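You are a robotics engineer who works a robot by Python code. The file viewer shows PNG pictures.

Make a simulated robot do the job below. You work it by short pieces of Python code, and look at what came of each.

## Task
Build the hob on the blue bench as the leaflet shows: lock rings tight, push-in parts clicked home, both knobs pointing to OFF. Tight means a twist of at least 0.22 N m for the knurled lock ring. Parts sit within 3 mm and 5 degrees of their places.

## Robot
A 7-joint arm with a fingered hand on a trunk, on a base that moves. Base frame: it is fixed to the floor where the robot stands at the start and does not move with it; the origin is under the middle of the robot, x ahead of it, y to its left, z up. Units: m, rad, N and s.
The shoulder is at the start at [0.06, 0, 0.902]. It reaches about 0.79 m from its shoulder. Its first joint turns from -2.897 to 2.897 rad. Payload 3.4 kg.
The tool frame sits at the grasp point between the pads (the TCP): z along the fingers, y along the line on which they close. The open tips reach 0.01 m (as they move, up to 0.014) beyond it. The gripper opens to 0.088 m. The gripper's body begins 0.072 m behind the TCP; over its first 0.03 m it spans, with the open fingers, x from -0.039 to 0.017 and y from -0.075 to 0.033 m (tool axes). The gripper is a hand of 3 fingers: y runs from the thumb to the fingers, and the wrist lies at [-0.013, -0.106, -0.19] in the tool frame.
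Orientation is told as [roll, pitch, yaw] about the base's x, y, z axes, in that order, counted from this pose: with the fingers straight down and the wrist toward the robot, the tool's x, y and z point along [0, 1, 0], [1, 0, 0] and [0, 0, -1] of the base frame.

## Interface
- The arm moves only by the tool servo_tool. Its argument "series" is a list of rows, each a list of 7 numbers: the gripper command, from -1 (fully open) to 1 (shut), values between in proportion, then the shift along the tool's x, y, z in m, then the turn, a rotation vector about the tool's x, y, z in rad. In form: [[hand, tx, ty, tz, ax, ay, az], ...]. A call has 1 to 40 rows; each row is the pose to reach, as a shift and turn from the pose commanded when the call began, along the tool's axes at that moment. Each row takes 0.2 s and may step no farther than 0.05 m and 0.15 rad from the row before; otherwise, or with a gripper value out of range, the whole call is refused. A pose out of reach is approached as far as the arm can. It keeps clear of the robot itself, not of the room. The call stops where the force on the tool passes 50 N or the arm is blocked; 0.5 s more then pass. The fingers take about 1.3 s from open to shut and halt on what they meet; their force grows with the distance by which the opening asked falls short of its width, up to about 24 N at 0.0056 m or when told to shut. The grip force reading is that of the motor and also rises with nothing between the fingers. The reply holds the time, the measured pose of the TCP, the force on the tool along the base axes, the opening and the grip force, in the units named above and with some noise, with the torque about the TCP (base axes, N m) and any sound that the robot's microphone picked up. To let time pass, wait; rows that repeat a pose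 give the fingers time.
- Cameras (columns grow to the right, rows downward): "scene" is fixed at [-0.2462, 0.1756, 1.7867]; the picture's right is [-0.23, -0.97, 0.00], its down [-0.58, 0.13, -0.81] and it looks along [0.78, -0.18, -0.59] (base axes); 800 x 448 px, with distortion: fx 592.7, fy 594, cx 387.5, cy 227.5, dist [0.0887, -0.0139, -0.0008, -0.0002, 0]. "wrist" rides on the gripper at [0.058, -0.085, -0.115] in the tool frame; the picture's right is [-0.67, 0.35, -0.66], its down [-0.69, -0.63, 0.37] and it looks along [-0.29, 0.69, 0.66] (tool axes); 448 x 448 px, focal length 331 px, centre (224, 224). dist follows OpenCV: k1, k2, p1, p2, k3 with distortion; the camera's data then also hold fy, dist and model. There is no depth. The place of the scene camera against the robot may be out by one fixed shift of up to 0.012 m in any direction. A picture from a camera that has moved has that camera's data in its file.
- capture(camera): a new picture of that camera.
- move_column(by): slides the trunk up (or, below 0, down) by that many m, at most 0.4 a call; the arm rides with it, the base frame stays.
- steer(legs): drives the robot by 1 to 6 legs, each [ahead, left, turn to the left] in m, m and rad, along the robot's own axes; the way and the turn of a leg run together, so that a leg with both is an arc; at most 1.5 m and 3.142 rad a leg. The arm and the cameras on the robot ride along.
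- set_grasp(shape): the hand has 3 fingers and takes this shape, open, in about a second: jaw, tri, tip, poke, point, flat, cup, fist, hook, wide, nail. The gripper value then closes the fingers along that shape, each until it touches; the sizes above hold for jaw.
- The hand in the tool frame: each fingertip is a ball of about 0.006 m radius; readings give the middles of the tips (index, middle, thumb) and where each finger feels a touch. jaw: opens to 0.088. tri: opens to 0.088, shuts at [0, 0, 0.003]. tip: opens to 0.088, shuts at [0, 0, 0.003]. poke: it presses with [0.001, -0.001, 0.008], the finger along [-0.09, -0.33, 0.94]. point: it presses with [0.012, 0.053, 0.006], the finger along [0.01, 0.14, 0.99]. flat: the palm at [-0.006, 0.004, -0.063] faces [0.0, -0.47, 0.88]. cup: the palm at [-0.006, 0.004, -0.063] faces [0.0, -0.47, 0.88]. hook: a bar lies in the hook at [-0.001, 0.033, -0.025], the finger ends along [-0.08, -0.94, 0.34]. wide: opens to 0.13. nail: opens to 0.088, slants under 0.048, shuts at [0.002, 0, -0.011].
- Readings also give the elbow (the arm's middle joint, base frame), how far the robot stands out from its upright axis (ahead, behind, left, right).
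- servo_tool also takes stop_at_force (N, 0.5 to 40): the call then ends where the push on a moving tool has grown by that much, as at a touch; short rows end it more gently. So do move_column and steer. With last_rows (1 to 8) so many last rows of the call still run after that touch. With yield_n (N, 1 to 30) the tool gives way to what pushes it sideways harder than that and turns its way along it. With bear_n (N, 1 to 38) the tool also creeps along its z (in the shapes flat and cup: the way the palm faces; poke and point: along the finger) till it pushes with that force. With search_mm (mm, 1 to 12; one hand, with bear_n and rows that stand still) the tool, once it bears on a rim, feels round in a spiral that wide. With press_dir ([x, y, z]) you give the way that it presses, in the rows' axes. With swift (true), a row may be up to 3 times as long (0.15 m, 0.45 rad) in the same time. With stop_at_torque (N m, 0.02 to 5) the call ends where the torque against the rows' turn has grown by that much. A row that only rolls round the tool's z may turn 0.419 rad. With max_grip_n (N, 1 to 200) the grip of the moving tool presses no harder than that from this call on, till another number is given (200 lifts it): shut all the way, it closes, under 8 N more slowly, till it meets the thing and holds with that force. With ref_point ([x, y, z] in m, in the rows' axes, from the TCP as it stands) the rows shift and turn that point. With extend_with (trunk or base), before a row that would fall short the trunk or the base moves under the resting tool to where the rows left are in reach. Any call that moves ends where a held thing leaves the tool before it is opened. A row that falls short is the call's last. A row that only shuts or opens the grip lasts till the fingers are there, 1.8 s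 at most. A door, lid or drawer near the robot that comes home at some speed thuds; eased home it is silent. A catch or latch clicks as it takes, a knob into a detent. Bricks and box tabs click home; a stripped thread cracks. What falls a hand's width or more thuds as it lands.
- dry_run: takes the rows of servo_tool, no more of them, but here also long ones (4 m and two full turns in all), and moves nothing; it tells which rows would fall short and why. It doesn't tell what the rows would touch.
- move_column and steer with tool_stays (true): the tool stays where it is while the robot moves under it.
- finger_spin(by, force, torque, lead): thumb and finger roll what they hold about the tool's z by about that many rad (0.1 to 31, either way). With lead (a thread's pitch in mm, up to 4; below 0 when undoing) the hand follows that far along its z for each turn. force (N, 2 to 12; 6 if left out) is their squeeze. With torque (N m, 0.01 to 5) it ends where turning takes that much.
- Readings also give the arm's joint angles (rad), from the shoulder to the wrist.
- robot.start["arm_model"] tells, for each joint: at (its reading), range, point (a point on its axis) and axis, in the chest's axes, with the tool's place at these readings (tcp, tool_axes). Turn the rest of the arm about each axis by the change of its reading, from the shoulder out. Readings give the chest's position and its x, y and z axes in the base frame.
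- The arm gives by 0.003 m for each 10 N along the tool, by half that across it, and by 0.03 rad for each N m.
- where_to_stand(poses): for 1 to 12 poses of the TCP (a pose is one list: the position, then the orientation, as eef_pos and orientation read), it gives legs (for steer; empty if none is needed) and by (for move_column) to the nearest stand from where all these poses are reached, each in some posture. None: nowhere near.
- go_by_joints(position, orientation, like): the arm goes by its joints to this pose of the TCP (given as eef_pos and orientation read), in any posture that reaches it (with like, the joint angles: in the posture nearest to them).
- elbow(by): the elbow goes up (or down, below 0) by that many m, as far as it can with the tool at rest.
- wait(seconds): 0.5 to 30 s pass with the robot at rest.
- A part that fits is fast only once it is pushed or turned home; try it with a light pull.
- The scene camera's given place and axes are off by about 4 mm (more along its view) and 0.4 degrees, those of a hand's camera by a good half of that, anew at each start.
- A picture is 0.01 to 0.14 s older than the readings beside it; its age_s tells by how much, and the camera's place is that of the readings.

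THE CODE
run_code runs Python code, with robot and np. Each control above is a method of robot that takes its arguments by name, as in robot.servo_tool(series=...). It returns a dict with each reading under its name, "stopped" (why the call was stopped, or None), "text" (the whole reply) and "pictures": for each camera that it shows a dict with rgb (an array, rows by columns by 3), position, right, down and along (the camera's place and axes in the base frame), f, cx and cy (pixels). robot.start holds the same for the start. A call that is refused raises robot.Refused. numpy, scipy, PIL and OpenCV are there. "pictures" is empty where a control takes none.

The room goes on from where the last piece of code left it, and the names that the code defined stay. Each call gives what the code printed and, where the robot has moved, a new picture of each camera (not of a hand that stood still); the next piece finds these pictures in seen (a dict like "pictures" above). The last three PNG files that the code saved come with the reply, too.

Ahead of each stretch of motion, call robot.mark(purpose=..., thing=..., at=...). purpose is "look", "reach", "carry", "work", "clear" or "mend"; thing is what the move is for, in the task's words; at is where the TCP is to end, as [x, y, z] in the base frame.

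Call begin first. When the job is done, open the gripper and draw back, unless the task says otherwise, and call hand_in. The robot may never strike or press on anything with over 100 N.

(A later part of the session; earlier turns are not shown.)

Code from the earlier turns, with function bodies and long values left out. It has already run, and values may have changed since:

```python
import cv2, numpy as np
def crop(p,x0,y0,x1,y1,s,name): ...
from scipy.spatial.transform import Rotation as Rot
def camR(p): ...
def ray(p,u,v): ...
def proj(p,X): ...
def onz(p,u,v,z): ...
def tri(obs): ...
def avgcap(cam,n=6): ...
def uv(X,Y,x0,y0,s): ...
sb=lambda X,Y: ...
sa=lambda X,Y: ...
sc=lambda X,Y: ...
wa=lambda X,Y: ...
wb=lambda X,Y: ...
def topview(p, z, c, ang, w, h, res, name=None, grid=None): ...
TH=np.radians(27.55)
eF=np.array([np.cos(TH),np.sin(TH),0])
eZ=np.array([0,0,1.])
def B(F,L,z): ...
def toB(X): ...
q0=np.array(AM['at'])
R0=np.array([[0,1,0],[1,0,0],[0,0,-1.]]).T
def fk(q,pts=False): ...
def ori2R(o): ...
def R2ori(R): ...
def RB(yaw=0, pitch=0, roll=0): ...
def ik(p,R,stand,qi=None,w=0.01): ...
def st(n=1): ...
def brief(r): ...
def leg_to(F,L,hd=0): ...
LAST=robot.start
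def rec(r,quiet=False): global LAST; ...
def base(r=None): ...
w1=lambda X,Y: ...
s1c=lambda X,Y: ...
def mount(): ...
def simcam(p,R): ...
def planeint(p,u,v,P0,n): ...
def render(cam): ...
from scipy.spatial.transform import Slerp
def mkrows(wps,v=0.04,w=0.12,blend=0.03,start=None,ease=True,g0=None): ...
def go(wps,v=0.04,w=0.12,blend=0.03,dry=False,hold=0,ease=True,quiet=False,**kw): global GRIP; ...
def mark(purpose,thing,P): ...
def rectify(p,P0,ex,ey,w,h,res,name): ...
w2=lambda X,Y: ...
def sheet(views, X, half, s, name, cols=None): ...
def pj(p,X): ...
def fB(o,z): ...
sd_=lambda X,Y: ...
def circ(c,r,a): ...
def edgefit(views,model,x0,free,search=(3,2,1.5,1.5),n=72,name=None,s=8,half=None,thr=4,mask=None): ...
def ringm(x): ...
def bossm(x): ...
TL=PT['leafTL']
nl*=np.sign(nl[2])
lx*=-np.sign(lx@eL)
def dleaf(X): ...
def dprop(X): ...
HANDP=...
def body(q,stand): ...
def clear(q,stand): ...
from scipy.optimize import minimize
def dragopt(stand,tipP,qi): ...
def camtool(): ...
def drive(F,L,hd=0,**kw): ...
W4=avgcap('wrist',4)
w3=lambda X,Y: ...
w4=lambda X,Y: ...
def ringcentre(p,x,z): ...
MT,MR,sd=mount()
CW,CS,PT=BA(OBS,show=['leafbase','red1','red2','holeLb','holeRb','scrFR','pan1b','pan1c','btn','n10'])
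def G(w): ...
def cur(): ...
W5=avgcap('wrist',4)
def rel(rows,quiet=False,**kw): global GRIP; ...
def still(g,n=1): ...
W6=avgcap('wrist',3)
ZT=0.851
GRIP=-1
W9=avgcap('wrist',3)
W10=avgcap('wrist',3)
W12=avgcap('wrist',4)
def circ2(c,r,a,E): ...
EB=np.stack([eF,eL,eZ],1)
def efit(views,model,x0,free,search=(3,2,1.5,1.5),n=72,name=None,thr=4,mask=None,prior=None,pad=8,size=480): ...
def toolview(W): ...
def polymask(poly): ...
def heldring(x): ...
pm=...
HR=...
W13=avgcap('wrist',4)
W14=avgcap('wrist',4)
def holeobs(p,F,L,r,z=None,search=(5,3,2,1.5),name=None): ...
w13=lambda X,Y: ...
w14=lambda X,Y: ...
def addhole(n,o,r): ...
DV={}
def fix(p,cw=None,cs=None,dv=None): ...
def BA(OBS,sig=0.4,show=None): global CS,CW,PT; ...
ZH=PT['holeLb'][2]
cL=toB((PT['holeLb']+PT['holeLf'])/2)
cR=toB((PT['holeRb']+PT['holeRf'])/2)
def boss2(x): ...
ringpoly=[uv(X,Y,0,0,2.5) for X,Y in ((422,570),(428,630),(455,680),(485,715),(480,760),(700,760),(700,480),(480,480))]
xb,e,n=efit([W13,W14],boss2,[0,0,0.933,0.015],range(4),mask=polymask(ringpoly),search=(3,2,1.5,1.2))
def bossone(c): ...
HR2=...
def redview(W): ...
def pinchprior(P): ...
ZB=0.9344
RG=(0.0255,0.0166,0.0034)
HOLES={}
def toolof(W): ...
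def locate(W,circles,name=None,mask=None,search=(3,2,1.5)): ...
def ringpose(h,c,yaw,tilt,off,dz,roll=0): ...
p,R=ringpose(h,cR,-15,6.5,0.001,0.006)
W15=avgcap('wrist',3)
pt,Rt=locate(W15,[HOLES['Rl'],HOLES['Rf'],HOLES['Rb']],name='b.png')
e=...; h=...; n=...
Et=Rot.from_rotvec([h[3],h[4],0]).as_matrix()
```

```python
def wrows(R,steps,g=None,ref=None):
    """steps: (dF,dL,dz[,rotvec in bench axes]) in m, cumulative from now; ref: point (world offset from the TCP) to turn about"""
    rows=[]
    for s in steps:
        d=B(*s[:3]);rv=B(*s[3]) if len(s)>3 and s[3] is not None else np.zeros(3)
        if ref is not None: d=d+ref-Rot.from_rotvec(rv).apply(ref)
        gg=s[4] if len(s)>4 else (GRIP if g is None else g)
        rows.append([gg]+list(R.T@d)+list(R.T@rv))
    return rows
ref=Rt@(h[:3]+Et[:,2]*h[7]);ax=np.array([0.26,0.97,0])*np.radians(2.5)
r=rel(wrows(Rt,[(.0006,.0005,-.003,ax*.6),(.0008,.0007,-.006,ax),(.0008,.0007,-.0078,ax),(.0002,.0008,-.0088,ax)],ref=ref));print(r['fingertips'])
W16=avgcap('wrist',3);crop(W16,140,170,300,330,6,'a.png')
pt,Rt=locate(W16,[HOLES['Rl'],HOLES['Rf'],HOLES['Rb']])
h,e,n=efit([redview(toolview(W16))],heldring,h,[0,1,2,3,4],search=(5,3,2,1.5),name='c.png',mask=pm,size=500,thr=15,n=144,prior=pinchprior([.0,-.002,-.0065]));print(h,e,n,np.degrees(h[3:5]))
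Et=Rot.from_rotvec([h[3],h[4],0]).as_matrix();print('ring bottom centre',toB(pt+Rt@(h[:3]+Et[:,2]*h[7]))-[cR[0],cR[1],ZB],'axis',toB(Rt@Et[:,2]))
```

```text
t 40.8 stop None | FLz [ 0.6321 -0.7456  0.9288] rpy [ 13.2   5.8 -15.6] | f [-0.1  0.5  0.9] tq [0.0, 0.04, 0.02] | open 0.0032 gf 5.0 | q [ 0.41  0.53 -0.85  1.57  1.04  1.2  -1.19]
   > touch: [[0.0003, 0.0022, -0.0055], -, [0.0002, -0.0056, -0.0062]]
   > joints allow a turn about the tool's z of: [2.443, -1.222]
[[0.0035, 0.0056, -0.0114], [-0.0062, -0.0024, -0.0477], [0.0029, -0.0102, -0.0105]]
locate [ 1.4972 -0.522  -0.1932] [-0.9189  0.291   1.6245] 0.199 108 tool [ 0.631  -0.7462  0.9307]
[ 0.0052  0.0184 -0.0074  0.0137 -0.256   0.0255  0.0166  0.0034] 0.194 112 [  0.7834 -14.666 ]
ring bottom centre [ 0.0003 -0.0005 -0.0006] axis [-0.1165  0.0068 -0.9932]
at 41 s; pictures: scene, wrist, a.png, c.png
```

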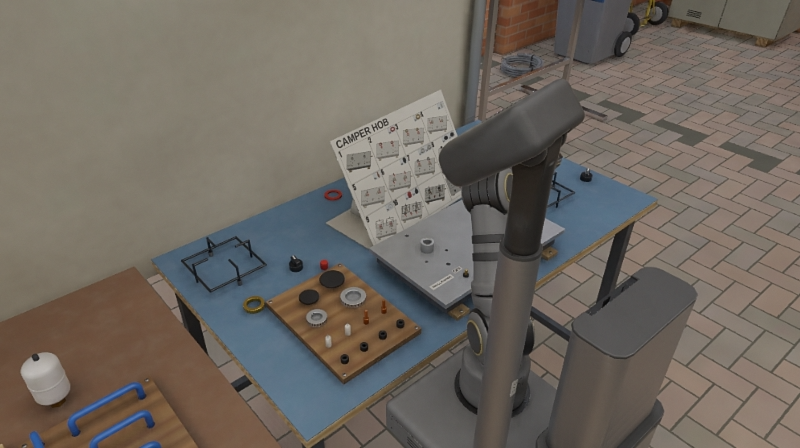

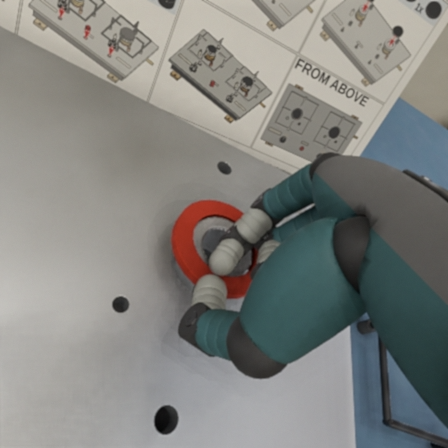

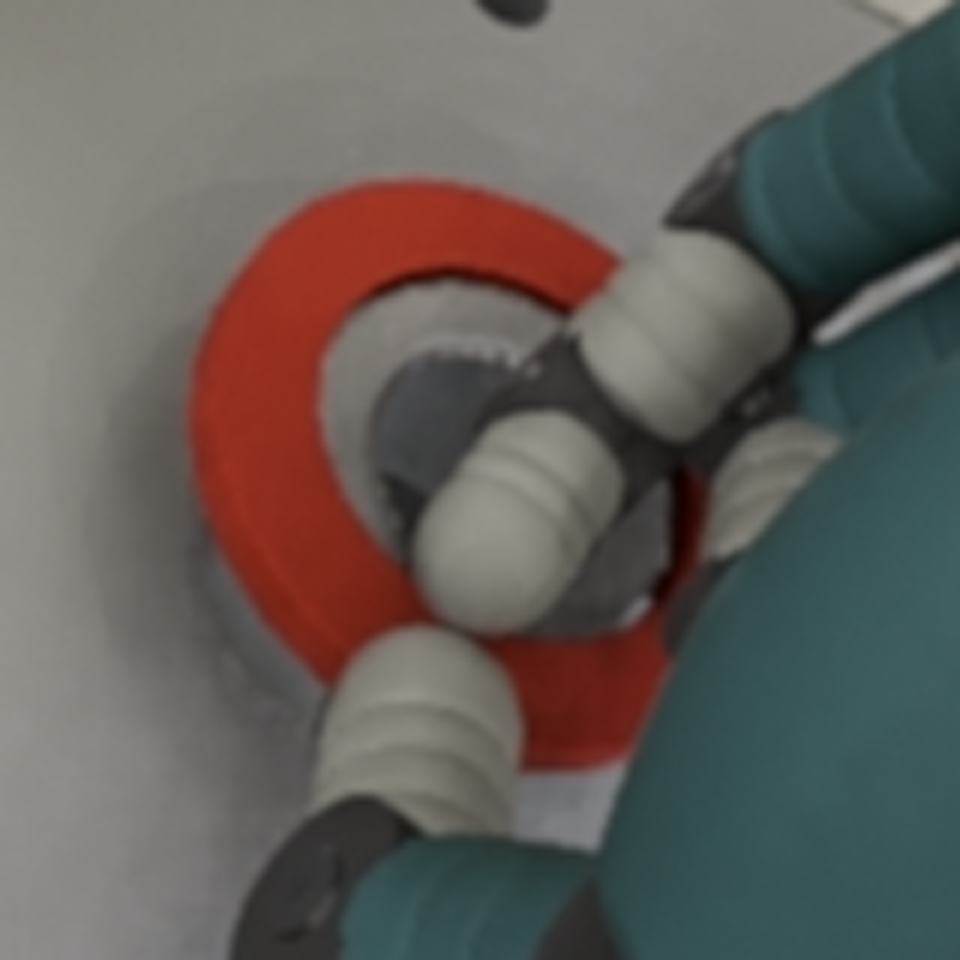

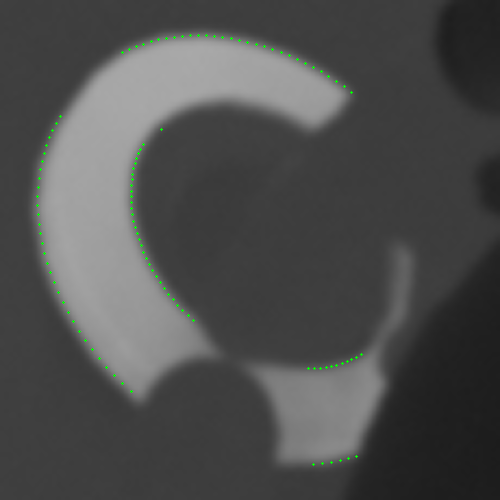

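```python
r=rel(wrows(Rt,[(-.0004,.0004,-.0013),(-.0004,.0004,-.0013,None,G(0.014))]));print(r['fingertips'])
W17=avgcap('wrist',2);crop(W17,140,170,300,330,6,'a.png')
```

```text
t 42.1 stop None | FLz [ 0.6294 -0.7462  0.9286] rpy [ 13.2   5.8 -15.6] | f [-0.1 -0.6  3.1] tq [-0.01, -0.04, 0.03] | open 0.012 gf 0.1 | q [ 0.41  0.52 -0.85  1.58  1.04  1.19 -1.2 ]
   > touch: [[-0.001, 0.0099, -0.0063], -, -]
   > joints allow a turn about the tool's z of: [2.443, -1.222]
[[0.0033, 0.011, -0.0109], [-0.0062, -0.0024, -0.0477], [0.002, -0.0138, -0.0114]]
at 42 s; pictures: scene, wrist, a.png
```

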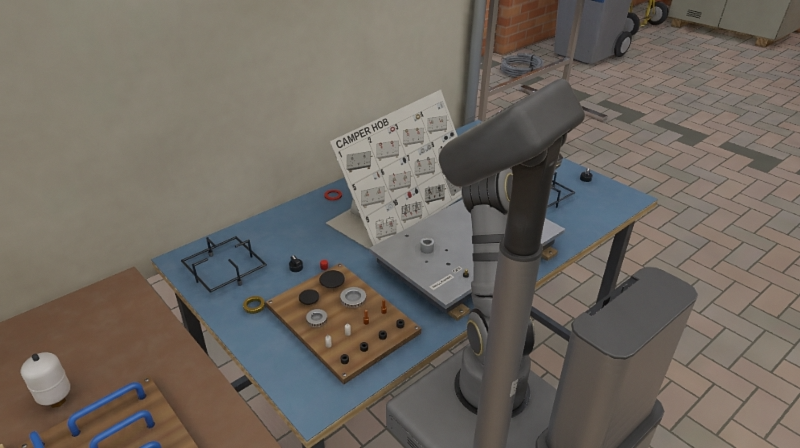

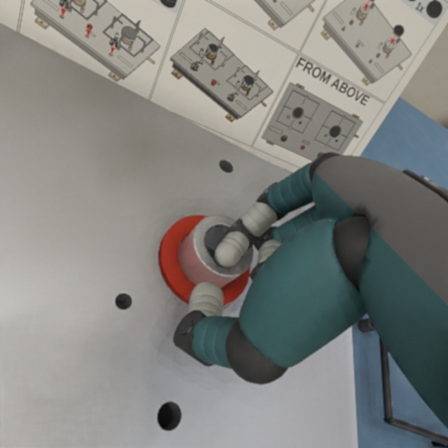

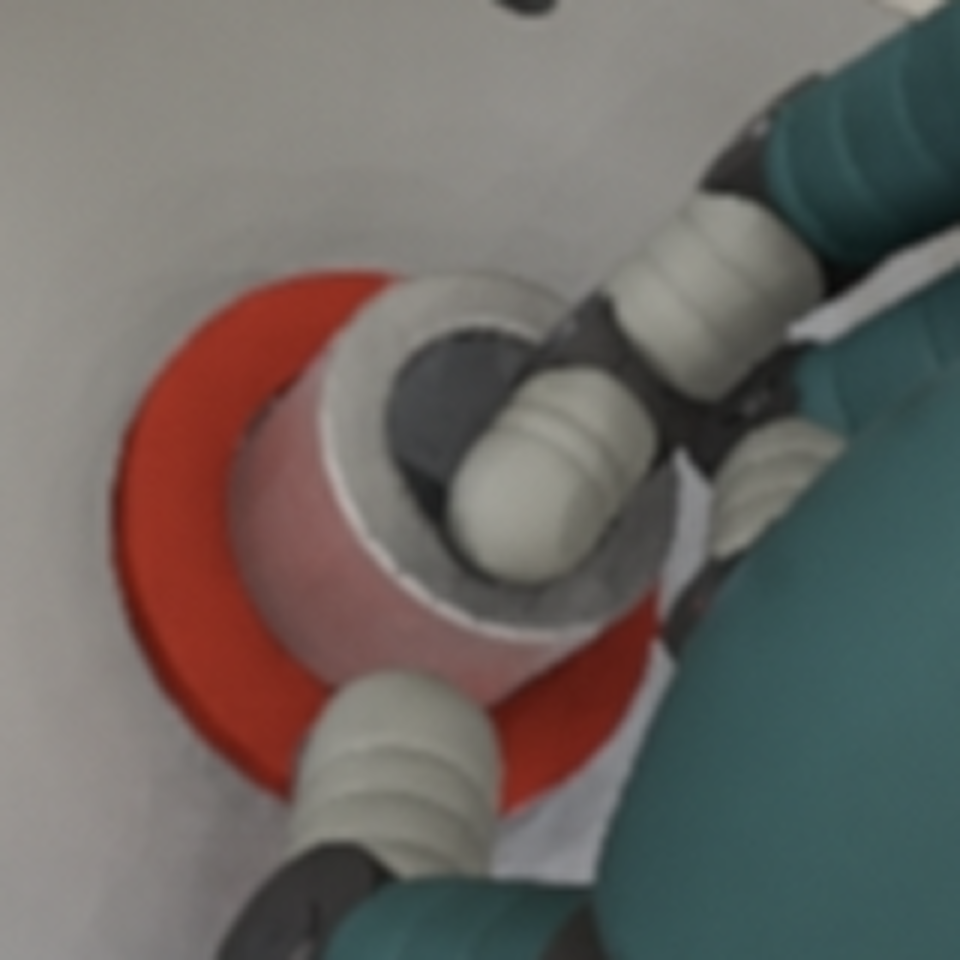

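```python
pt,Rt=locate(W17,[HOLES['Rl'],HOLES['Rf'],HOLES['Rb']])
m17=polymask([uv(X,Y,140,170,6) for X,Y in ((380,250),(220,440),(230,600),(300,680),(270,850),(520,850),(520,690),(640,590),(680,680),(900,600),(900,200))])
print('gasket R',efit([redview(W17)],lambda x:ringm(x)[:2],[cR[0],cR[1],ZH+.0034,*RG],[0,1,2],mask=m17,thr=15,search=(4,2,1.5)),ZH+.0034)
def handmask(W):
    a=W['rgb'].astype(float);m=((a[...,1]-a[...,0]>15)&(abs(a[...,2]-a[...,1])<12)).astype(np.uint8);m=cv2.dilate(m,np.ones((7,7)))
    return lambda k,u,j:m[int(u[1]),int(u[0])]>0
print(efit([redview(W5)],ringm,[1.0627,-.5539,.8542,*RG],[0,1],mask=handmask(W5),thr=15,search=(5,3,2,1.5),name='a.png'))
fb=np.cross(eZ,lx);fb*=np.sign(fb@eF)
Pa=B(0.968,-0.541,0.852);Pb=B(0.926,-0.545,0.993);nb=np.cross(lx,Pb-Pa);nb/=np.linalg.norm(nb);nb*=np.sign(nb@eF)
def dprop(X):
    X=np.atleast_2d(X);da=np.maximum(0,-(X-Pa)@lx);db=np.maximum(0,(X-Pa)@nb);front=np.maximum(0,(X-TL)@nl)
    return np.sqrt(da**2+db**2+front**2)
JAWP=list(HANDP)
WIDEP=[((0.005,0.071,-0.012),.006),((-0.009,0.072,-0.011),.0062),((0,-0.071,-0.012),.0076),((0.005,0.064,-0.04),.009),((-0.012,0.064,-0.04),.009),((0.005,0.04,-0.066),.012),((-0.014,0.04,-0.066),.012),((0,-0.055,-0.04),.01),((0,-0.038,-0.065),.016)]+JAWP[9:]
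def handpts(p,R,HP): return np.array([p+R@np.array(t) for t,r in HP]),np.array([r for t,r in HP])
def poseopt(tipP,sh,HP,dmax):
    def pose(x):
        R=Rot.from_rotvec(x).as_matrix()@Rg;return tipP-R@np.array(HP[1][0]),R
    zz=B(.85,0,-.53);yy=B(0,-1,0);Rg=np.stack([np.cross(yy,zz),yy,zz],1);Rg/=np.linalg.norm(Rg,axis=0)
    def cons(x):
        p,R=pose(x);X,rad=handpts(p,R,HP);w=X[14]
        fa=np.array([w+(sh+[0,0,.1]-w)*t for t in (.1,.2,.3)])
        return np.r_[dleaf(X)-rad-.02,dprop(X)-rad-.012,np.delete(X[:,2]-rad-ZT,1)-.005,dmax-np.linalg.norm(w-sh),dleaf(fa)-.06]*10
    s=minimize(lambda x:pose(x)[1][2,2],np.zeros(3),constraints=[dict(type='ineq',fun=cons)],method='SLSQP')
    p,R=pose(s.x);X,rad=handpts(p,R,HP)
    print(s.success,'steep',np.degrees(np.arcsin(-R[2,2])).round(1),'wrist',toB(X[14]),'d',np.linalg.norm(X[14]-sh).round(3),'mincons',(cons(s.x).min()/10).round(4),'y',toB(R[:,1]),'z',toB(R[:,2]),'cl',(dleaf(X)-rad).min().round(3),(dprop(X)-rad).min().round(3))
    return p,R
print(base(),LAST['elbow'],toB(LAST['elbow']))
for Fb in (0.26,0.272):
  for HP in (JAWP,WIDEP):
    for dm in (0.562,0.57): poseopt(B(1.059,-0.550,ZT+.0062),B(Fb+.06,-0.401,0.98),HP,dm)
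for q4 in (0.24,0.4,0.5,0.6,0.77): q=q0.copy();q[3]=q4;P=fk(q,True)[2];print(q4,np.linalg.norm(P[5]-P[1]))
```

```text
locate [ 1.0256  1.3315 -0.5908] [-9.1454 -0.0977  0.1724] 0.188 108 tool [ 0.6295 -0.7457  0.9296]
gasket R (array([ 0.6514, -0.748 ,  0.9133,  0.0255,  0.0166,  0.0034]), 0.202, 31) 0.91406185579896
(array([ 1.0648, -0.5564,  0.8542,  0.0255,  0.0166,  0.0034]), 0.268, 71)
(array([ 0.2596, -0.4007,  0.9813]), np.float64(0.4799274248154016)) [0.6201, -0.221, 1.1961] [ 0.4476 -0.4828  1.1961]
False steep 22.6 wrist [ 0.8803 -0.3906  0.9226] d 0.563 mincons -0.0014 y [-0.0064 -0.9994  0.0327] z [ 0.923  -0.0185 -0.3844] cl 0.053 0.012
True steep 40.0 wrist [ 0.8899 -0.4112  0.9744] d 0.57 mincons -0.0 y [ 0.1247 -0.9919  0.0238] z [ 0.7623  0.0804 -0.6422] cl 0.024 0.013
True steep 41.9 wrist [ 0.8818 -0.412   0.9726] d 0.562 mincons -0.0 y [ 0.2561 -0.9666  0.0068] z [ 0.7206  0.1863 -0.6678] cl 0.02 0.023
True steep 46.7 wrist [ 0.8899 -0.412   0.9841] d 0.57 mincons -0.0 y [ 0.2693 -0.963   0.0035] z [ 0.6614  0.1823 -0.7276] cl 0.02 0.026
True steep 41.7 wrist [ 0.8939 -0.4104  0.9791] d 0.562 mincons -0.0 y [ 0.1224 -0.9922  0.0225] z [ 0.7428  0.0765 -0.6652] cl 0.025 0.015
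True steep 45.2 wrist [ 0.9019 -0.4094  0.9881] d 0.57 mincons -0.0 y [ 0.1212 -0.9924  0.0196] z [ 0.7016  0.0716 -0.709 ] cl 0.027 0.019
True steep 48.5 wrist [ 0.8938 -0.4111  0.9882] d 0.562 mincons -0.0 y [ 0.2696 -0.963   0.0022] z [ 0.6384  0.177  -0.749 ] cl 0.021 0.028
True steep 52.2 wrist [ 0.9017 -0.4099  0.9964] d 0.57 mincons -0.0 y [ 0.2746 -0.9616 -0.0007] z [ 0.5887  0.1687 -0.7905] cl 0.023 0.031
0.24 0.5751854463424048
0.4 0.5733720778555403
0.5 0.5703887034754458
0.6 0.5659907378474859
0.77 0.55530134796744
at 42 s; pictures: a.png
```

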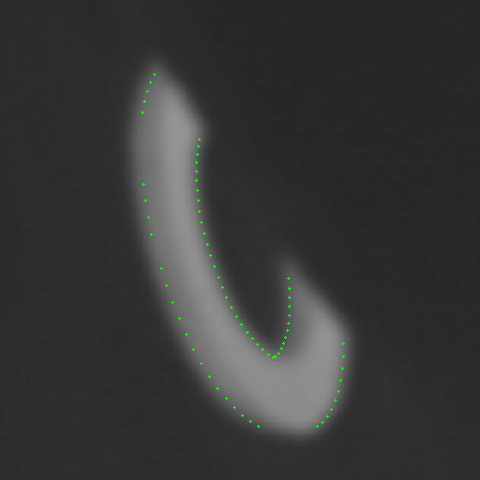

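```python
def standnow():
    c,h=base();return (c[0],c[1],np.degrees(h-TH),c[2])
def simpath(wps,HP=None,v=0.04,w=0.12,blend=0.03,every=2,start=None,q=None,stand=None):
    global HANDP
    p0,Rr=start or cur();rows=mkrows(wps,v,w,blend,start=(p0,Rr));q=np.array(LAST['joint angles']) if q is None else q;stand=stand or standnow();old=HANDP;HANDP=HP or HANDP
    for i,rw in enumerate(rows):
        p=p0+Rr@np.array(rw[1:4]);R=Rr@Rot.from_rotvec(rw[4:]).as_matrix();q,e,er=ik(p,R,stand,q*[1,1,.9,1,1,1,1]);cl=clear(q,stand)
        if i%every==0 or i==len(rows)-1: print(i,toB(p).round(3),q.round(2),round(e,4),'leaf %.3f prop %.3f table %.3f'%tuple(c.min() for c in cl))
    HANDP=old;return q
tip2=B(1.0605,-0.5515,ZT+.0062)
pD,RD=poseopt(tip2,B(0.32,-0.401,0.98),WIDEP,0.563)
print(toB(pD),np.degrees(Rot.from_matrix(Rot.from_euler('z',-TH).as_matrix()@RD@R0.T).as_euler('xyz')))
p0,Rr=cur();pl=p0+B(-0.005,0.01,0.05)
sl=Slerp([0,1],Rot.from_matrix([RB(-10,0,5),RD]))
wps=[(B(0.66,-0.50,1.01),RB(-10,0,5)),(B(0.84,-0.335,0.99),sl(0.55).as_matrix()),(B(0.99,-0.35,0.93),RD),(pD+B(-0.002,0.004,0.025),RD)]
q=simpath(wps,WIDEP,blend=0.07,start=(pl,Rr))
rows=mkrows([(pl,Rr)]+wps,blend=0.07);print(len(rows),robot.dry_run(series=rows)['text'])
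```

```text
True steep 41.2 wrist [ 0.8828 -0.4126  0.9707] d 0.563 mincons -0.0 y [ 0.2496 -0.9683  0.0072] z [ 0.7303  0.1833 -0.6581] cl 0.02 0.023
[ 1.0563 -0.4782  0.8562] [ 48.8466  -0.4145 -75.5457]
0 [ 0.627 -0.723  0.981] [ 0.39  0.33 -0.78  1.59  0.85  1.19 -1.06] 0.0 leaf 0.147 prop 0.147 table 0.076
2 [ 0.638 -0.65   0.99 ] [ 0.28  0.02 -0.63  1.85  0.6   0.96 -0.88] 0.0 leaf 0.137 prop 0.137 table 0.076
4 [ 0.649 -0.573  1.   ] [ 0.16 -0.22 -0.48  2.05  0.36  0.8  -0.59] 0.0 leaf 0.127 prop 0.127 table 0.076
6 [ 0.672 -0.503  1.006] [ 0.03 -0.32 -0.34  2.13  0.14  0.69 -0.25] 0.0 leaf 0.106 prop 0.113 table 0.076
8 [ 0.719 -0.446  1.003] [-0.06 -0.26 -0.22  2.14 -0.04  0.52  0.3 ] 0.0 leaf 0.067 prop 0.101 table 0.076
10 [ 0.776 -0.394  0.997] [-0.17 -0.1  -0.13  2.05 -0.45  0.41  1.05] 0.0 leaf 0.034 prop 0.109 table 0.076
12 [ 0.833 -0.351  0.988] [-0.28  0.12 -0.1   1.89 -0.88  0.45  1.78] 0.0 leaf 0.045 prop 0.128 table 0.076
14 [ 0.891 -0.34   0.97 ] [-0.31  0.35 -0.1   1.7  -1.09  0.5   2.23] 0.0 leaf 0.057 prop 0.129 table 0.076
16 [ 0.948 -0.346  0.947] [-0.3   0.6  -0.09  1.44 -1.16  0.58  2.52] 0.0 leaf 0.065 prop 0.117 table 0.076
18 [ 0.997 -0.375  0.922] [-0.23  0.83 -0.08  1.17 -1.14  0.62  2.62] 0.0 leaf 0.071 prop 0.094 table 0.066
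20 [ 1.033 -0.434  0.897] [-0.09  1.01 -0.06  0.93 -1.06  0.55  2.45] 0.0 leaf 0.053 prop 0.057 table 0.041
22 [ 1.054 -0.474  0.881] [ 0.    1.17 -0.03  0.68 -0.94  0.54  2.26] 0.0 leaf 0.017 prop 0.030 table 0.025
24 every row is in reach
fingertips at the last pose, as now bent (base frame): [[1.156, 0.056, 0.891], [1.122, 0.042, 0.907], [1.139, 0.074, 0.89]]
at 42 s; pictures: scene, wrist
```

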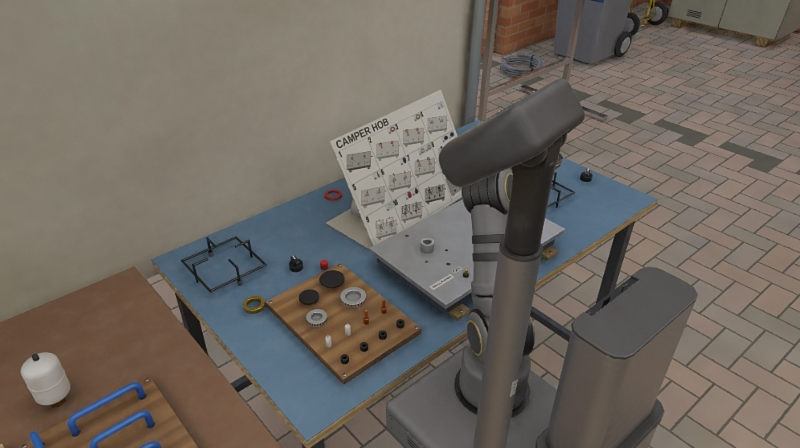

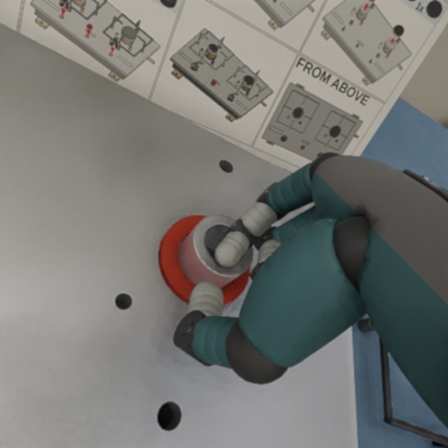

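```python
mark('clear','red gasket',pl)
r=go([(pl,Rr)],v=0.03)
r=rec(robot.set_grasp(shape='wide'));GRIP=-1;print(r['fingertips'])
mark('reach','far red gasket',pD)
wps=[(B(0.655,-0.50,1.01),RB(-10,0,5)),(B(0.83,-0.325,0.99),sl(0.55).as_matrix()),(B(0.99,-0.35,0.93),RD),(pD+B(-0.012,0.04,0.03),RD)]
r=go(wps,blend=0.07);print(r['fingertips'],toB(r['elbow']),base())
W18=avgcap('wrist',3);S18=avgcap('scene',3);crop(S18,260,120,460,280,6,'a.png');crop(W18,0,0,448,448,2.5,'b.png')
```

```text
t 43.3 stop None | FLz [ 0.6248 -0.7352  0.9788] rpy [ 13.1   5.8 -15.6] | f [0.1 0.6 0.5] tq [0.01, 0.04, -0.02] | open 0.0145 gf 0.2 | q [ 0.36  0.43 -0.89  1.53  0.94  1.26 -1.09]
   > joints allow a turn about the tool's z of: [2.443, -1.047]
t 44.2 stop None | FLz [ 0.6249 -0.7354  0.9785] rpy [ 13.2   5.8 -15.6] | f [ 0.6 -0.1  0.7] tq [-0.02, 0.0, 0.0] | open 0.1256 gf 0.0 | q [ 0.36  0.43 -0.89  1.53  0.94  1.26 -1.09]
[[0.004, 0.0677, -0.0107], [-0.0089, 0.0654, -0.0066], [-0.0002, -0.0687, -0.0096]]
t 49.3 stop None | FLz [ 1.0455 -0.4342  0.8836] rpy [ 48.8  -0.2 -75.3] | f [ 0.5 -0.3 -0.4] tq [-0.02, 0.02, -0.02] | open 0.1296 gf 0.0 | q [ 0.05  1.12  0.26  0.8  -1.32  0.65  2.45]
   > joints allow a turn about the tool's z of: [0.175, -0.349]
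[[0.005, 0.0699, -0.0123], [-0.0086, 0.0705, -0.0116], [0.0004, -0.071, -0.0128]] [ 0.5691 -0.405   1.0664] (array([ 0.2598, -0.4005,  0.9806]), np.float64(0.4799274248154016))
at 49 s; pictures: scene, wrist, a.png, b.png
```

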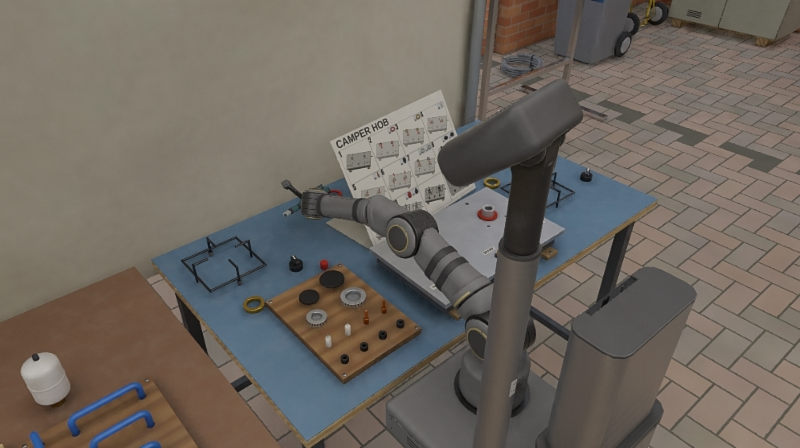

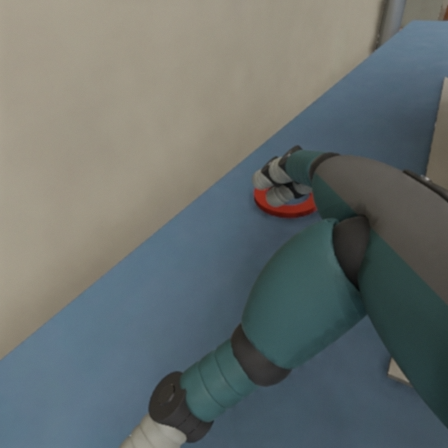

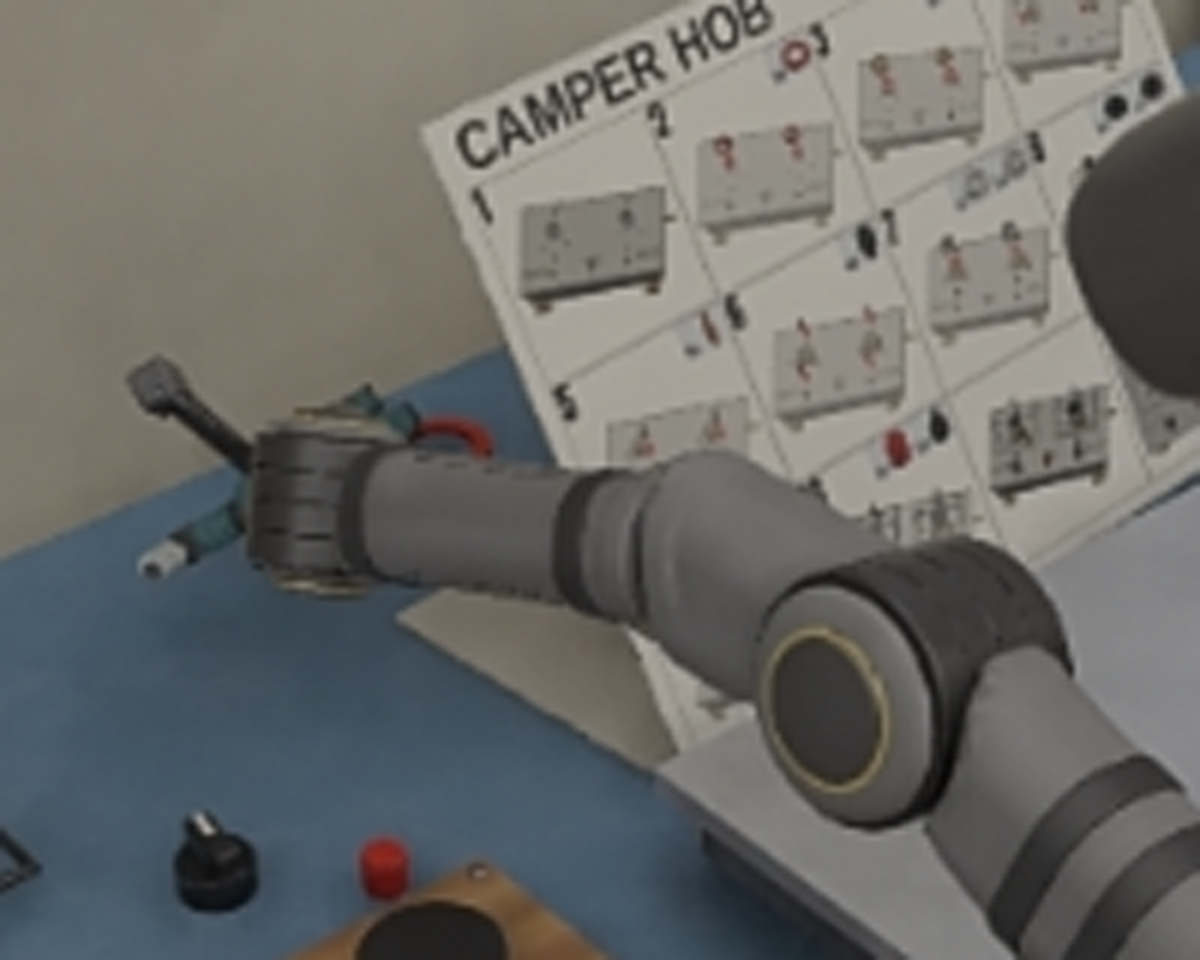

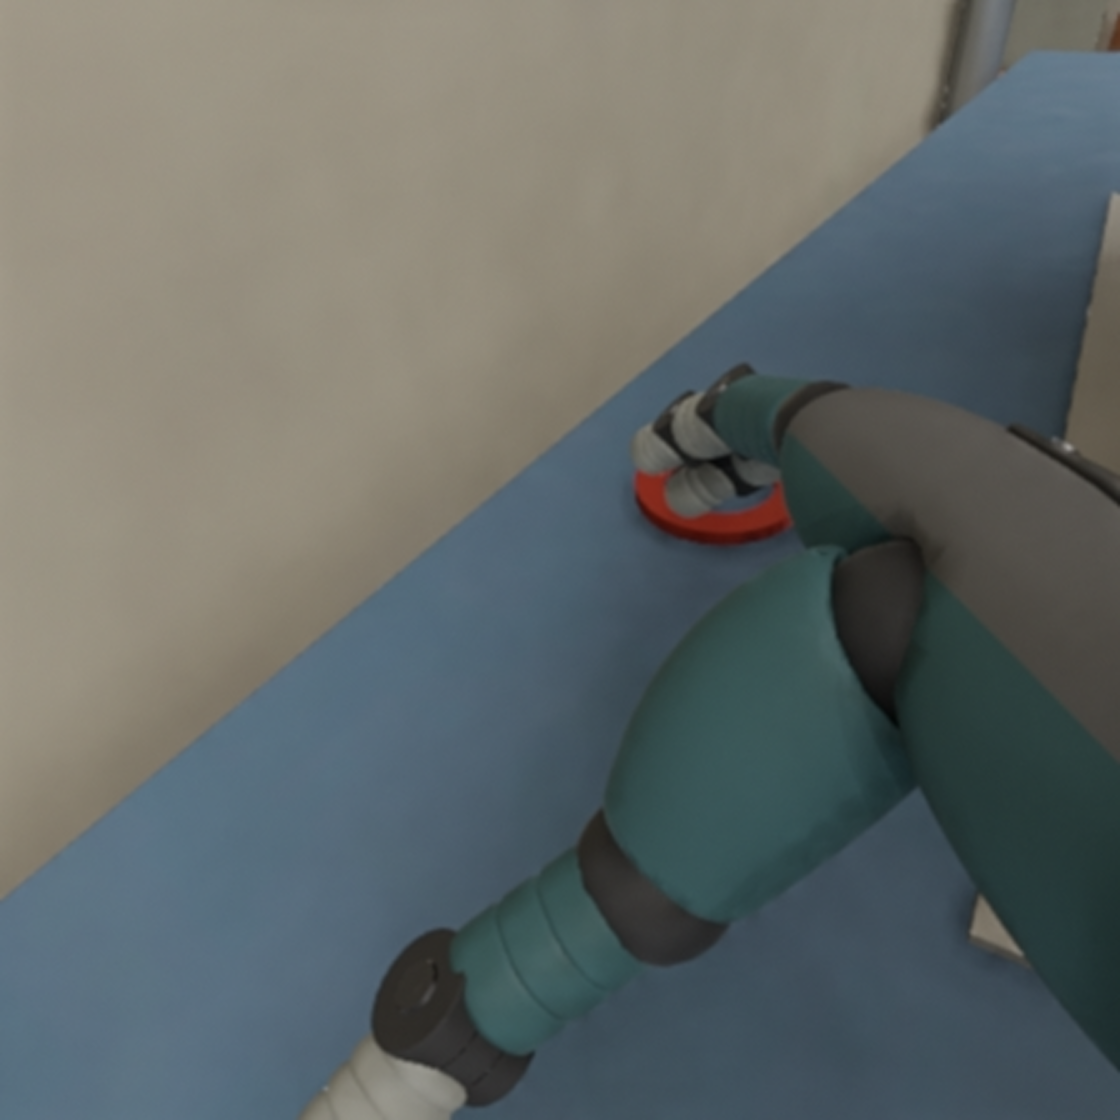

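```python
m18=polymask([uv(X,Y,0,0,2.5) for X,Y in ((620,470),(665,478),(660,500),(690,520),(735,505),(780,485),(790,530),(900,560),(900,300),(620,300))])
x,e,n=efit([redview(W18)],lambda x:ringm(x)[1:3],[1.064,-.555,.8542,*RG],[0,1],mask=m18,thr=15,search=(5,3,2,1.5),name='a.png');print(x,e,n)
tipM=np.array([-0.0086,0.0705,-0.0116])
def tipw(t=tipM): p,R=camtool();return p+R@t
print(toB(tipw()))
```

```text
[ 1.0659 -0.5561  0.8542  0.0255  0.0166  0.0034] 0.435 40
[ 1.0492 -0.507   0.8867]
at 49 s; pictures: a.png
```

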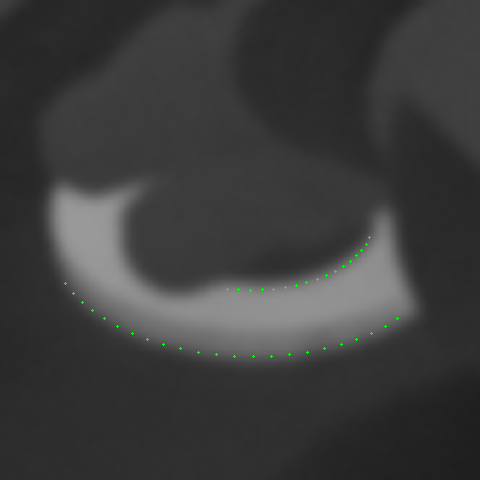

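```python
pa=B(1.061,-0.5525,ZT+.0062)-RD@tipM
r=go([(pa+[0,0,0.017],RD),(pa+[0,0,0.004],RD)],v=0.02,blend=0.008,hold=1);print(toB(tipw()))
R=camtool()[1];dn=[float(x) for x in R.T@[0,0,-1.]]
if abs(toB(r['force'])[2])<2.5:
    r=rel(still(-1,5),bear_n=2,press_dir=dn);print(toB(tipw()))
W19=avgcap('wrist',3);crop(W19,220,130,360,250,7,'a.png')
```

```text
t 51.3 stop None | FLz [ 1.0562 -0.4824  0.8593] rpy [ 48.8  -0.2 -75.3] | f [0.3 0.3 0. ] tq [0.02, -0.03, -0.03] | open 0.1296 gf 0.0 | q [ 0.12  1.24  0.27  0.64 -1.27  0.58  2.34]
   > joints allow a turn about the tool's z of: [0.175, -0.349]
[ 1.0606 -0.5532  0.8602]
t 52.7 stop None | FLz [ 1.0564 -0.4812  0.8567] rpy [ 48.8  -0.2 -75.3] | f [-0.5 -0.2 -0.1] tq [0.01, 0.0, -0.02] | open 0.1296 gf 0.0 | q [ 0.12  1.25  0.26  0.64 -1.28  0.58  2.35]
   > mean force: [0.14, -0.07, 0.24]
   > joints allow a turn about the tool's z of: [0.175, -0.349]
[ 1.0609 -0.5525  0.8577]
at 53 s; pictures: scene, wrist, a.png
```

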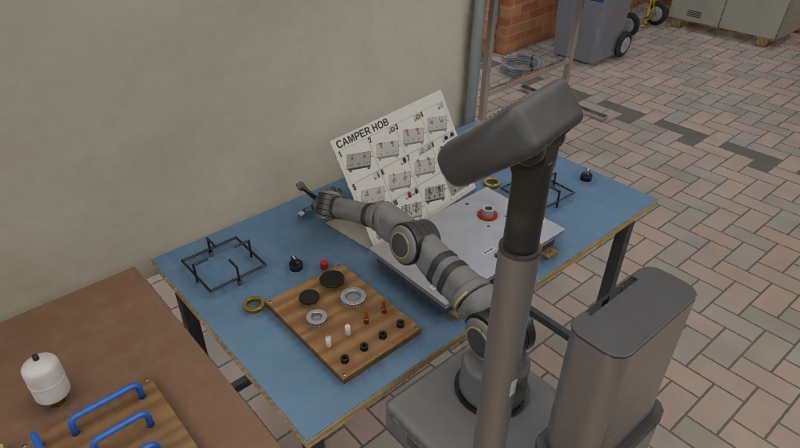

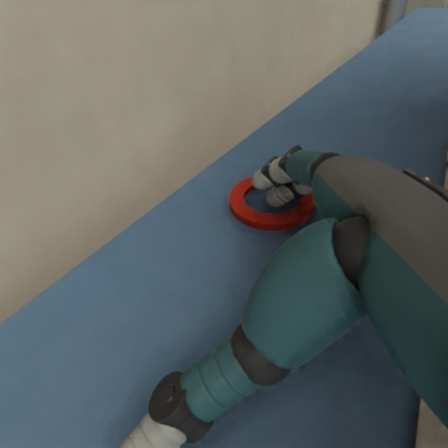

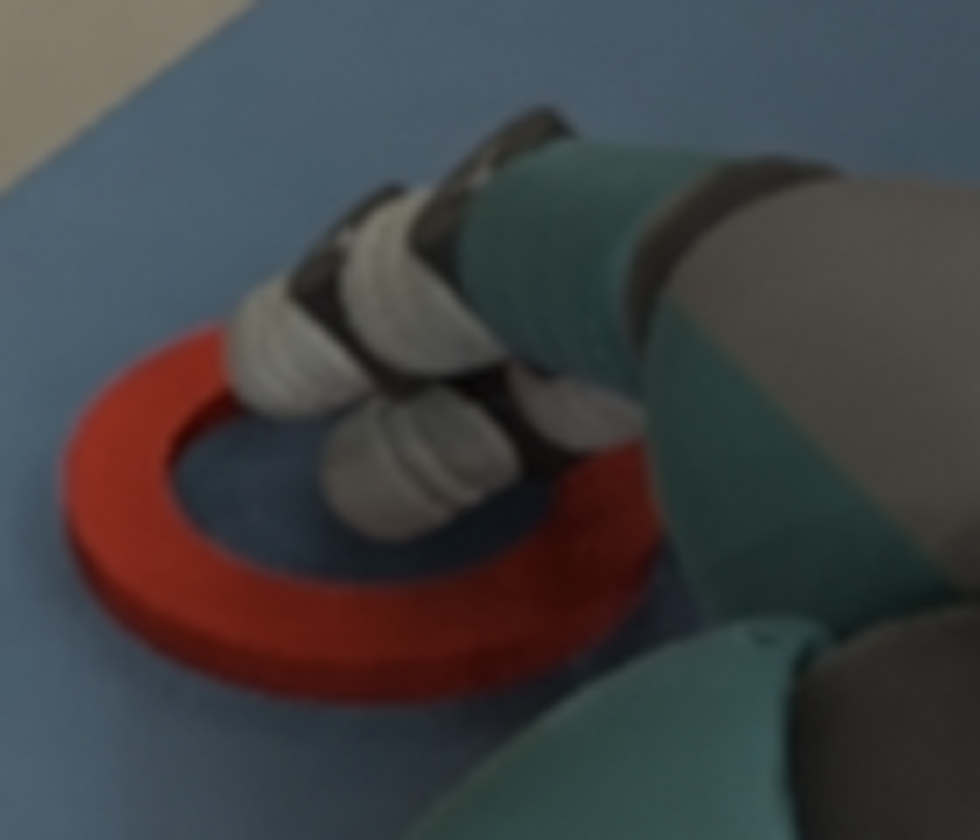

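```python
p,R=camtool();pe=p+B(-0.076,0.1425,0)
mark('work','far red gasket',pe)
D=np.array([-0.076,0.1425,0]);ts=[.015,.05,.12,.21,.31,.42,.53,.64,.74,.83,.91,.97,1.]
r=rel(wrows(R,[tuple(D*t+[0,0,-.0005]) for t in ts]),bear_n=1.5,press_dir=[float(x) for x in R.T@[0,0,-1.]]);print(toB(tipw()))
W20=avgcap('wrist',3);crop(W20,220,130,360,250,7,'a.png')
```

```text
t 55.7 stop None | FLz [ 0.98   -0.3401  0.8539] rpy [ 48.9  -0.7 -75.4] | f [ 0.9 -1.1  3.7] tq [-0.19, -0.09, 0.08] | open 0.1296 gf 0.1 | q [-0.21  0.91  0.08  1.25 -1.48  0.7   2.94]
   > touch: [-, [-0.0129, 0.0735, -0.0054], -]
   > joints allow a turn about the tool's z of: [1.047, -0.873]
[ 0.9837 -0.4124  0.8569]
at 56 s; pictures: scene, wrist, a.png
```

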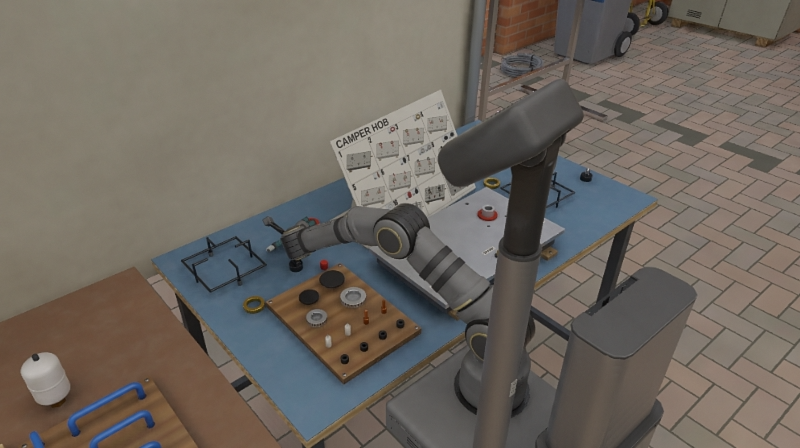

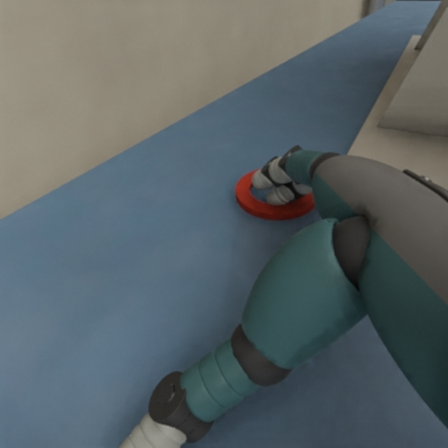

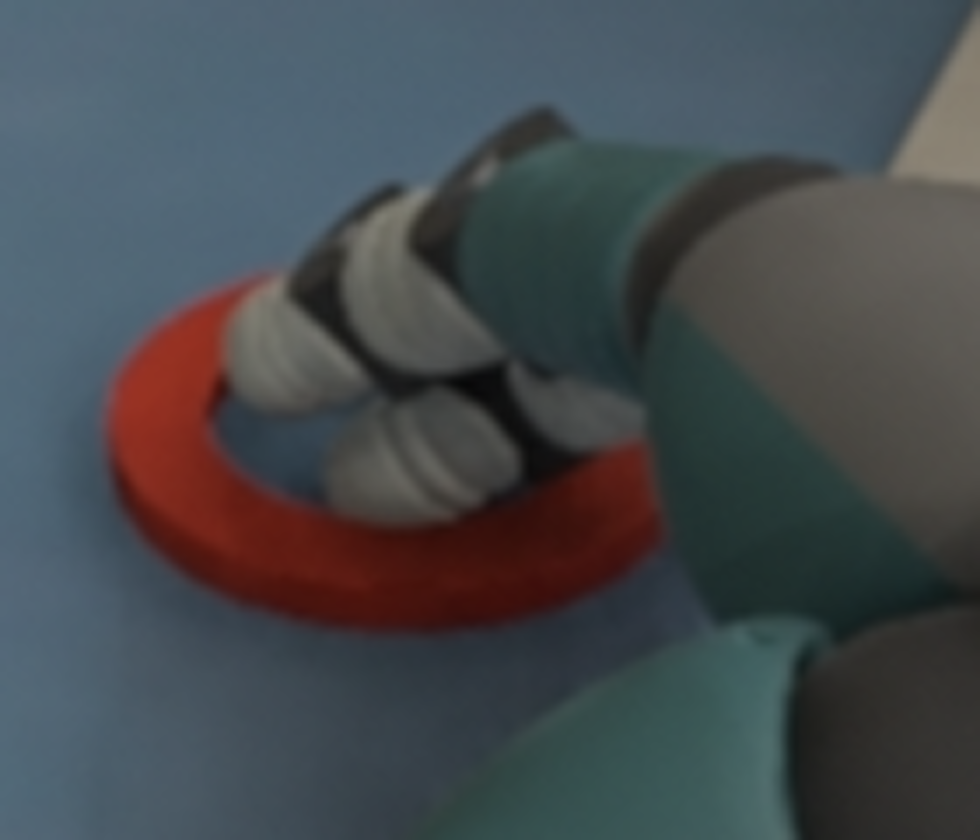

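```python
m20=polymask([uv(X,Y,220,130,7) for X,Y in ((260,260),(215,370),(250,420),(320,480),(330,520),(470,535),(640,430),(670,560),(900,560),(900,100),(260,100))])
x,e,n=efit([redview(W20)],lambda x:ringm(x)[:3],[.989,-.422,.8542,*RG],[0,1],mask=m20,thr=15,search=(6,3,2,1.5));print(x,e,n)
def bandpose(x,yaw,z):
    R=RB(yaw);return B(x[0],x[1],z)-R[:,1]*(0.0209+0.001)-R[:,0]*0.002,R
pg,Rg=bandpose(x,-25,0.862)
mark('reach','far red gasket',pg-[0,0,.017])
p,R=camtool()
r=go([(p+B(0.002,-0.002,0.028),R)],v=0.02)
r=rec(robot.set_grasp(shape='nail'));GRIP=-1
wps=[(pg+B(0,0.012,0.022),Rg,G(0.019)),(pg,Rg,G(0.019))]
simpath(wps)
r=go(wps,blend=0.015);print(r['fingertips'])
W21=avgcap('wrist',3)
x,e,n=efit([redview(W21)],ringm,x,[0,1],thr=15,search=(8,4,2,1.5),name='a.png',mask=handmask(W21));print(x,e,n)
```

```text
[ 0.9906 -0.4246  0.8542  0.0255  0.0166  0.0034] 0.063 27
t 56.7 stop None | FLz [ 0.9831 -0.3419  0.8822] rpy [ 48.9  -0.3 -75.4] | f [-0.7 -0.4 -0.8] tq [-0.03, -0.01, -0.02] | open 0.1296 gf 0.0 | q [-0.18  0.86  0.1   1.24 -1.41  0.71  2.85]
   > joints allow a turn about the tool's z of: [0.873, -0.873]
t 57.6 stop None | FLz [ 0.9831 -0.3413  0.8826] rpy [ 48.9  -0.3 -75.4] | f [ 1.6  0.4 -0.3] tq [-0.02, -0.04, 0.0] | open 0.0769 gf 0.0 | q [-0.18  0.86  0.1   1.24 -1.41  0.71  2.85]
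0 [ 0.982 -0.343  0.883] [-0.18  0.85  0.1   1.25 -1.39  0.69  2.8 ] 0.0 leaf 0.101 prop 0.135 table 0.018
2 [ 0.98  -0.354  0.883] [-0.14  0.82  0.09  1.25 -1.27  0.61  2.46] 0.0 leaf 0.091 prop 0.125 table 0.021
4 [ 0.978 -0.366  0.883] [-0.08  0.82  0.11  1.2  -1.08  0.58  2.03] 0.0 leaf 0.084 prop 0.117 table 0.020
6 [ 0.975 -0.378  0.884] [-0.04  0.84  0.12  1.12 -0.86  0.6   1.58] 0.0 leaf 0.071 prop 0.110 table 0.020
8 [ 0.973 -0.39   0.884] [-0.01  0.89  0.13  0.99 -0.68  0.69  1.16] 0.0 leaf 0.059 prop 0.104 table 0.021
10 [ 0.971 -0.402  0.884] [-0.    0.97  0.13  0.81 -0.55  0.82  0.8 ] 0.0 leaf 0.050 prop 0.102 table 0.024
12 [ 0.97  -0.417  0.862] [ 0.02  1.01  0.11  0.8  -0.52  0.8   0.71] 0.0 leaf 0.037 prop 0.088 table 0.002
t 61.2 stop None | FLz [ 0.9699 -0.4181  0.8604] rpy [ -0.1  -0.1 -25. ] | f [-0.   0.6  0.1] tq [0.0, 0.0, 0.03] | open 0.0193 gf 0.1 | q [ 0.19  1.06  0.54  0.8  -0.96  0.88  0.85]
   > joints allow a turn about the tool's z of: [0.349, -0.873]
[[0.0021, 0.0153, -0.0094], [-0.0073, -0.0033, -0.0403], [0.0013, -0.0167, -0.0121]]
[ 0.9898 -0.4193  0.8542  0.0255  0.0166  0.0034] 0.165 87
at 61 s; pictures: scene, wrist, a.png
```

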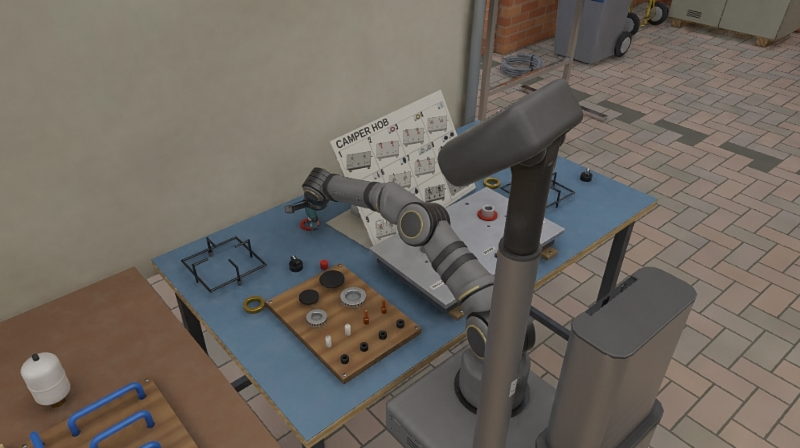

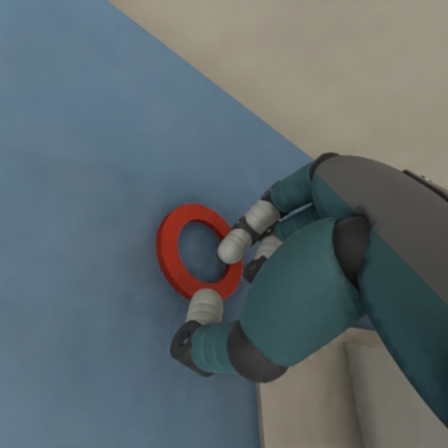

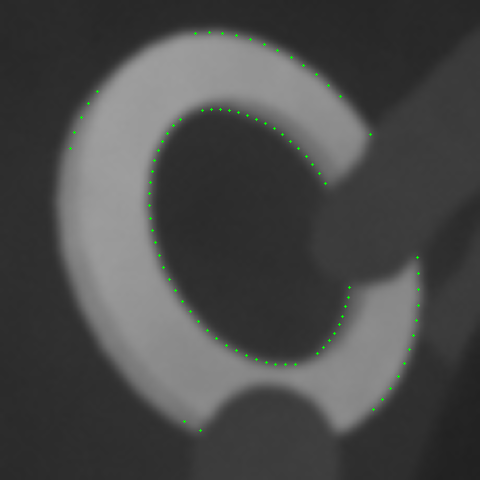

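```python
pg,Rg=bandpose(x,-25,0.8475);pg+=Rg[:,0]*0.001
r=go([(pg+[0,0,0.007],Rg),(pg,Rg)],v=0.006,blend=0.003,ease=False,hold=4,bear_n=3);print(r['fingertips'],toB(camtool()[0]))
if toB(r['force'])[2]>1.8:
    r=rel(still(1,4),bear_n=4,max_grip_n=5);print(r['fingertips'])
    mark('carry','red gasket',B(0.631,-0.531,0.93))
    r=rel([[1,0,0,-0.008,0,0,0],[1,0,0,-0.016,0,0,0],[1,0,0,-0.024,0,0,0],[1,0,0,-0.032,0,0,0]]);print(r['fingertips'])
    W22=avgcap('wrist',2)
    h,e,n=efit([redview(toolview(W22))],heldring,[.005,.019,-.007,.07,-.05,*RG],[0,1,2,3,4],search=(8,5,3,2,1.5),name='c.png',mask=pm,size=500,thr=15,n=144,prior=pinchprior([.001,-.0016,-.0074]));print(h,e,n,np.degrees(h[3:5]))
```

```text
t 63.0 stop None | FLz [ 0.9697 -0.4125  0.8462] rpy [ -0.1  -0.3 -25.1] | f [0.9 0.3 3.9] tq [0.02, 0.02, 0.01] | open 0.019 gf 0.0 | q [ 0.17  1.08  0.52  0.82 -0.97  0.86  0.89]
   > mean force: [0.21, 0.23, 3.59]
   > touch: [[0.0044, 0.0122, -0.0037], -, -]
   > joints allow a turn about the tool's z of: [0.349, -0.873]
[[0.0021, 0.0153, -0.0094], [-0.0073, -0.0033, -0.0403], [0.0013, -0.0157, -0.0116]] [ 0.9692 -0.4102  0.8457]
t 64.6 stop None | FLz [ 0.9695 -0.4127  0.8459] rpy [ -0.1  -0.3 -25.1] | f [ 1.8 -0.3  4.9] tq [0.02, -0.06, 0.0] | open 0.0044 gf 5.5 | q [ 0.18  1.08  0.52  0.82 -0.97  0.85  0.89]
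   > mean force: [1.07, -0.17, 3.32]
   > touch: [[0.0033, 0.0041, -0.0076], -, [0.0025, -0.0063, -0.0095]]
   > joints allow a turn about the tool's z of: [0.349, -0.873]
[[0.0032, 0.0053, -0.0105], [-0.0064, -0.0037, -0.0453], [0.0017, -0.0098, -0.0126]]
t 65.9 stop None | FLz [ 0.9684 -0.41    0.8745] rpy [ -0.1  -0.1 -25. ] | f [ 0.4 -0.3  0. ] tq [0.0, -0.03, 0.0] | open 0.0031 gf 4.8 | q [ 0.17  1.04  0.54  0.78 -0.94  0.92  0.84]
   > touch: [[0.0035, 0.0025, -0.0072], -, [0.0022, -0.006, -0.0093]]
   > joints allow a turn about the tool's z of: [0.349, -0.873]
[[0.0024, 0.0063, -0.0103], [-0.0074, -0.0032, -0.0465], [0.0014, -0.0107, -0.0124]]
[ 0.0026  0.0188 -0.0083  0.0398 -0.0161  0.0255  0.0166  0.0034] 0.169 102 [ 2.2777 -0.9224]
at 66 s; pictures: scene, wrist, c.png
```

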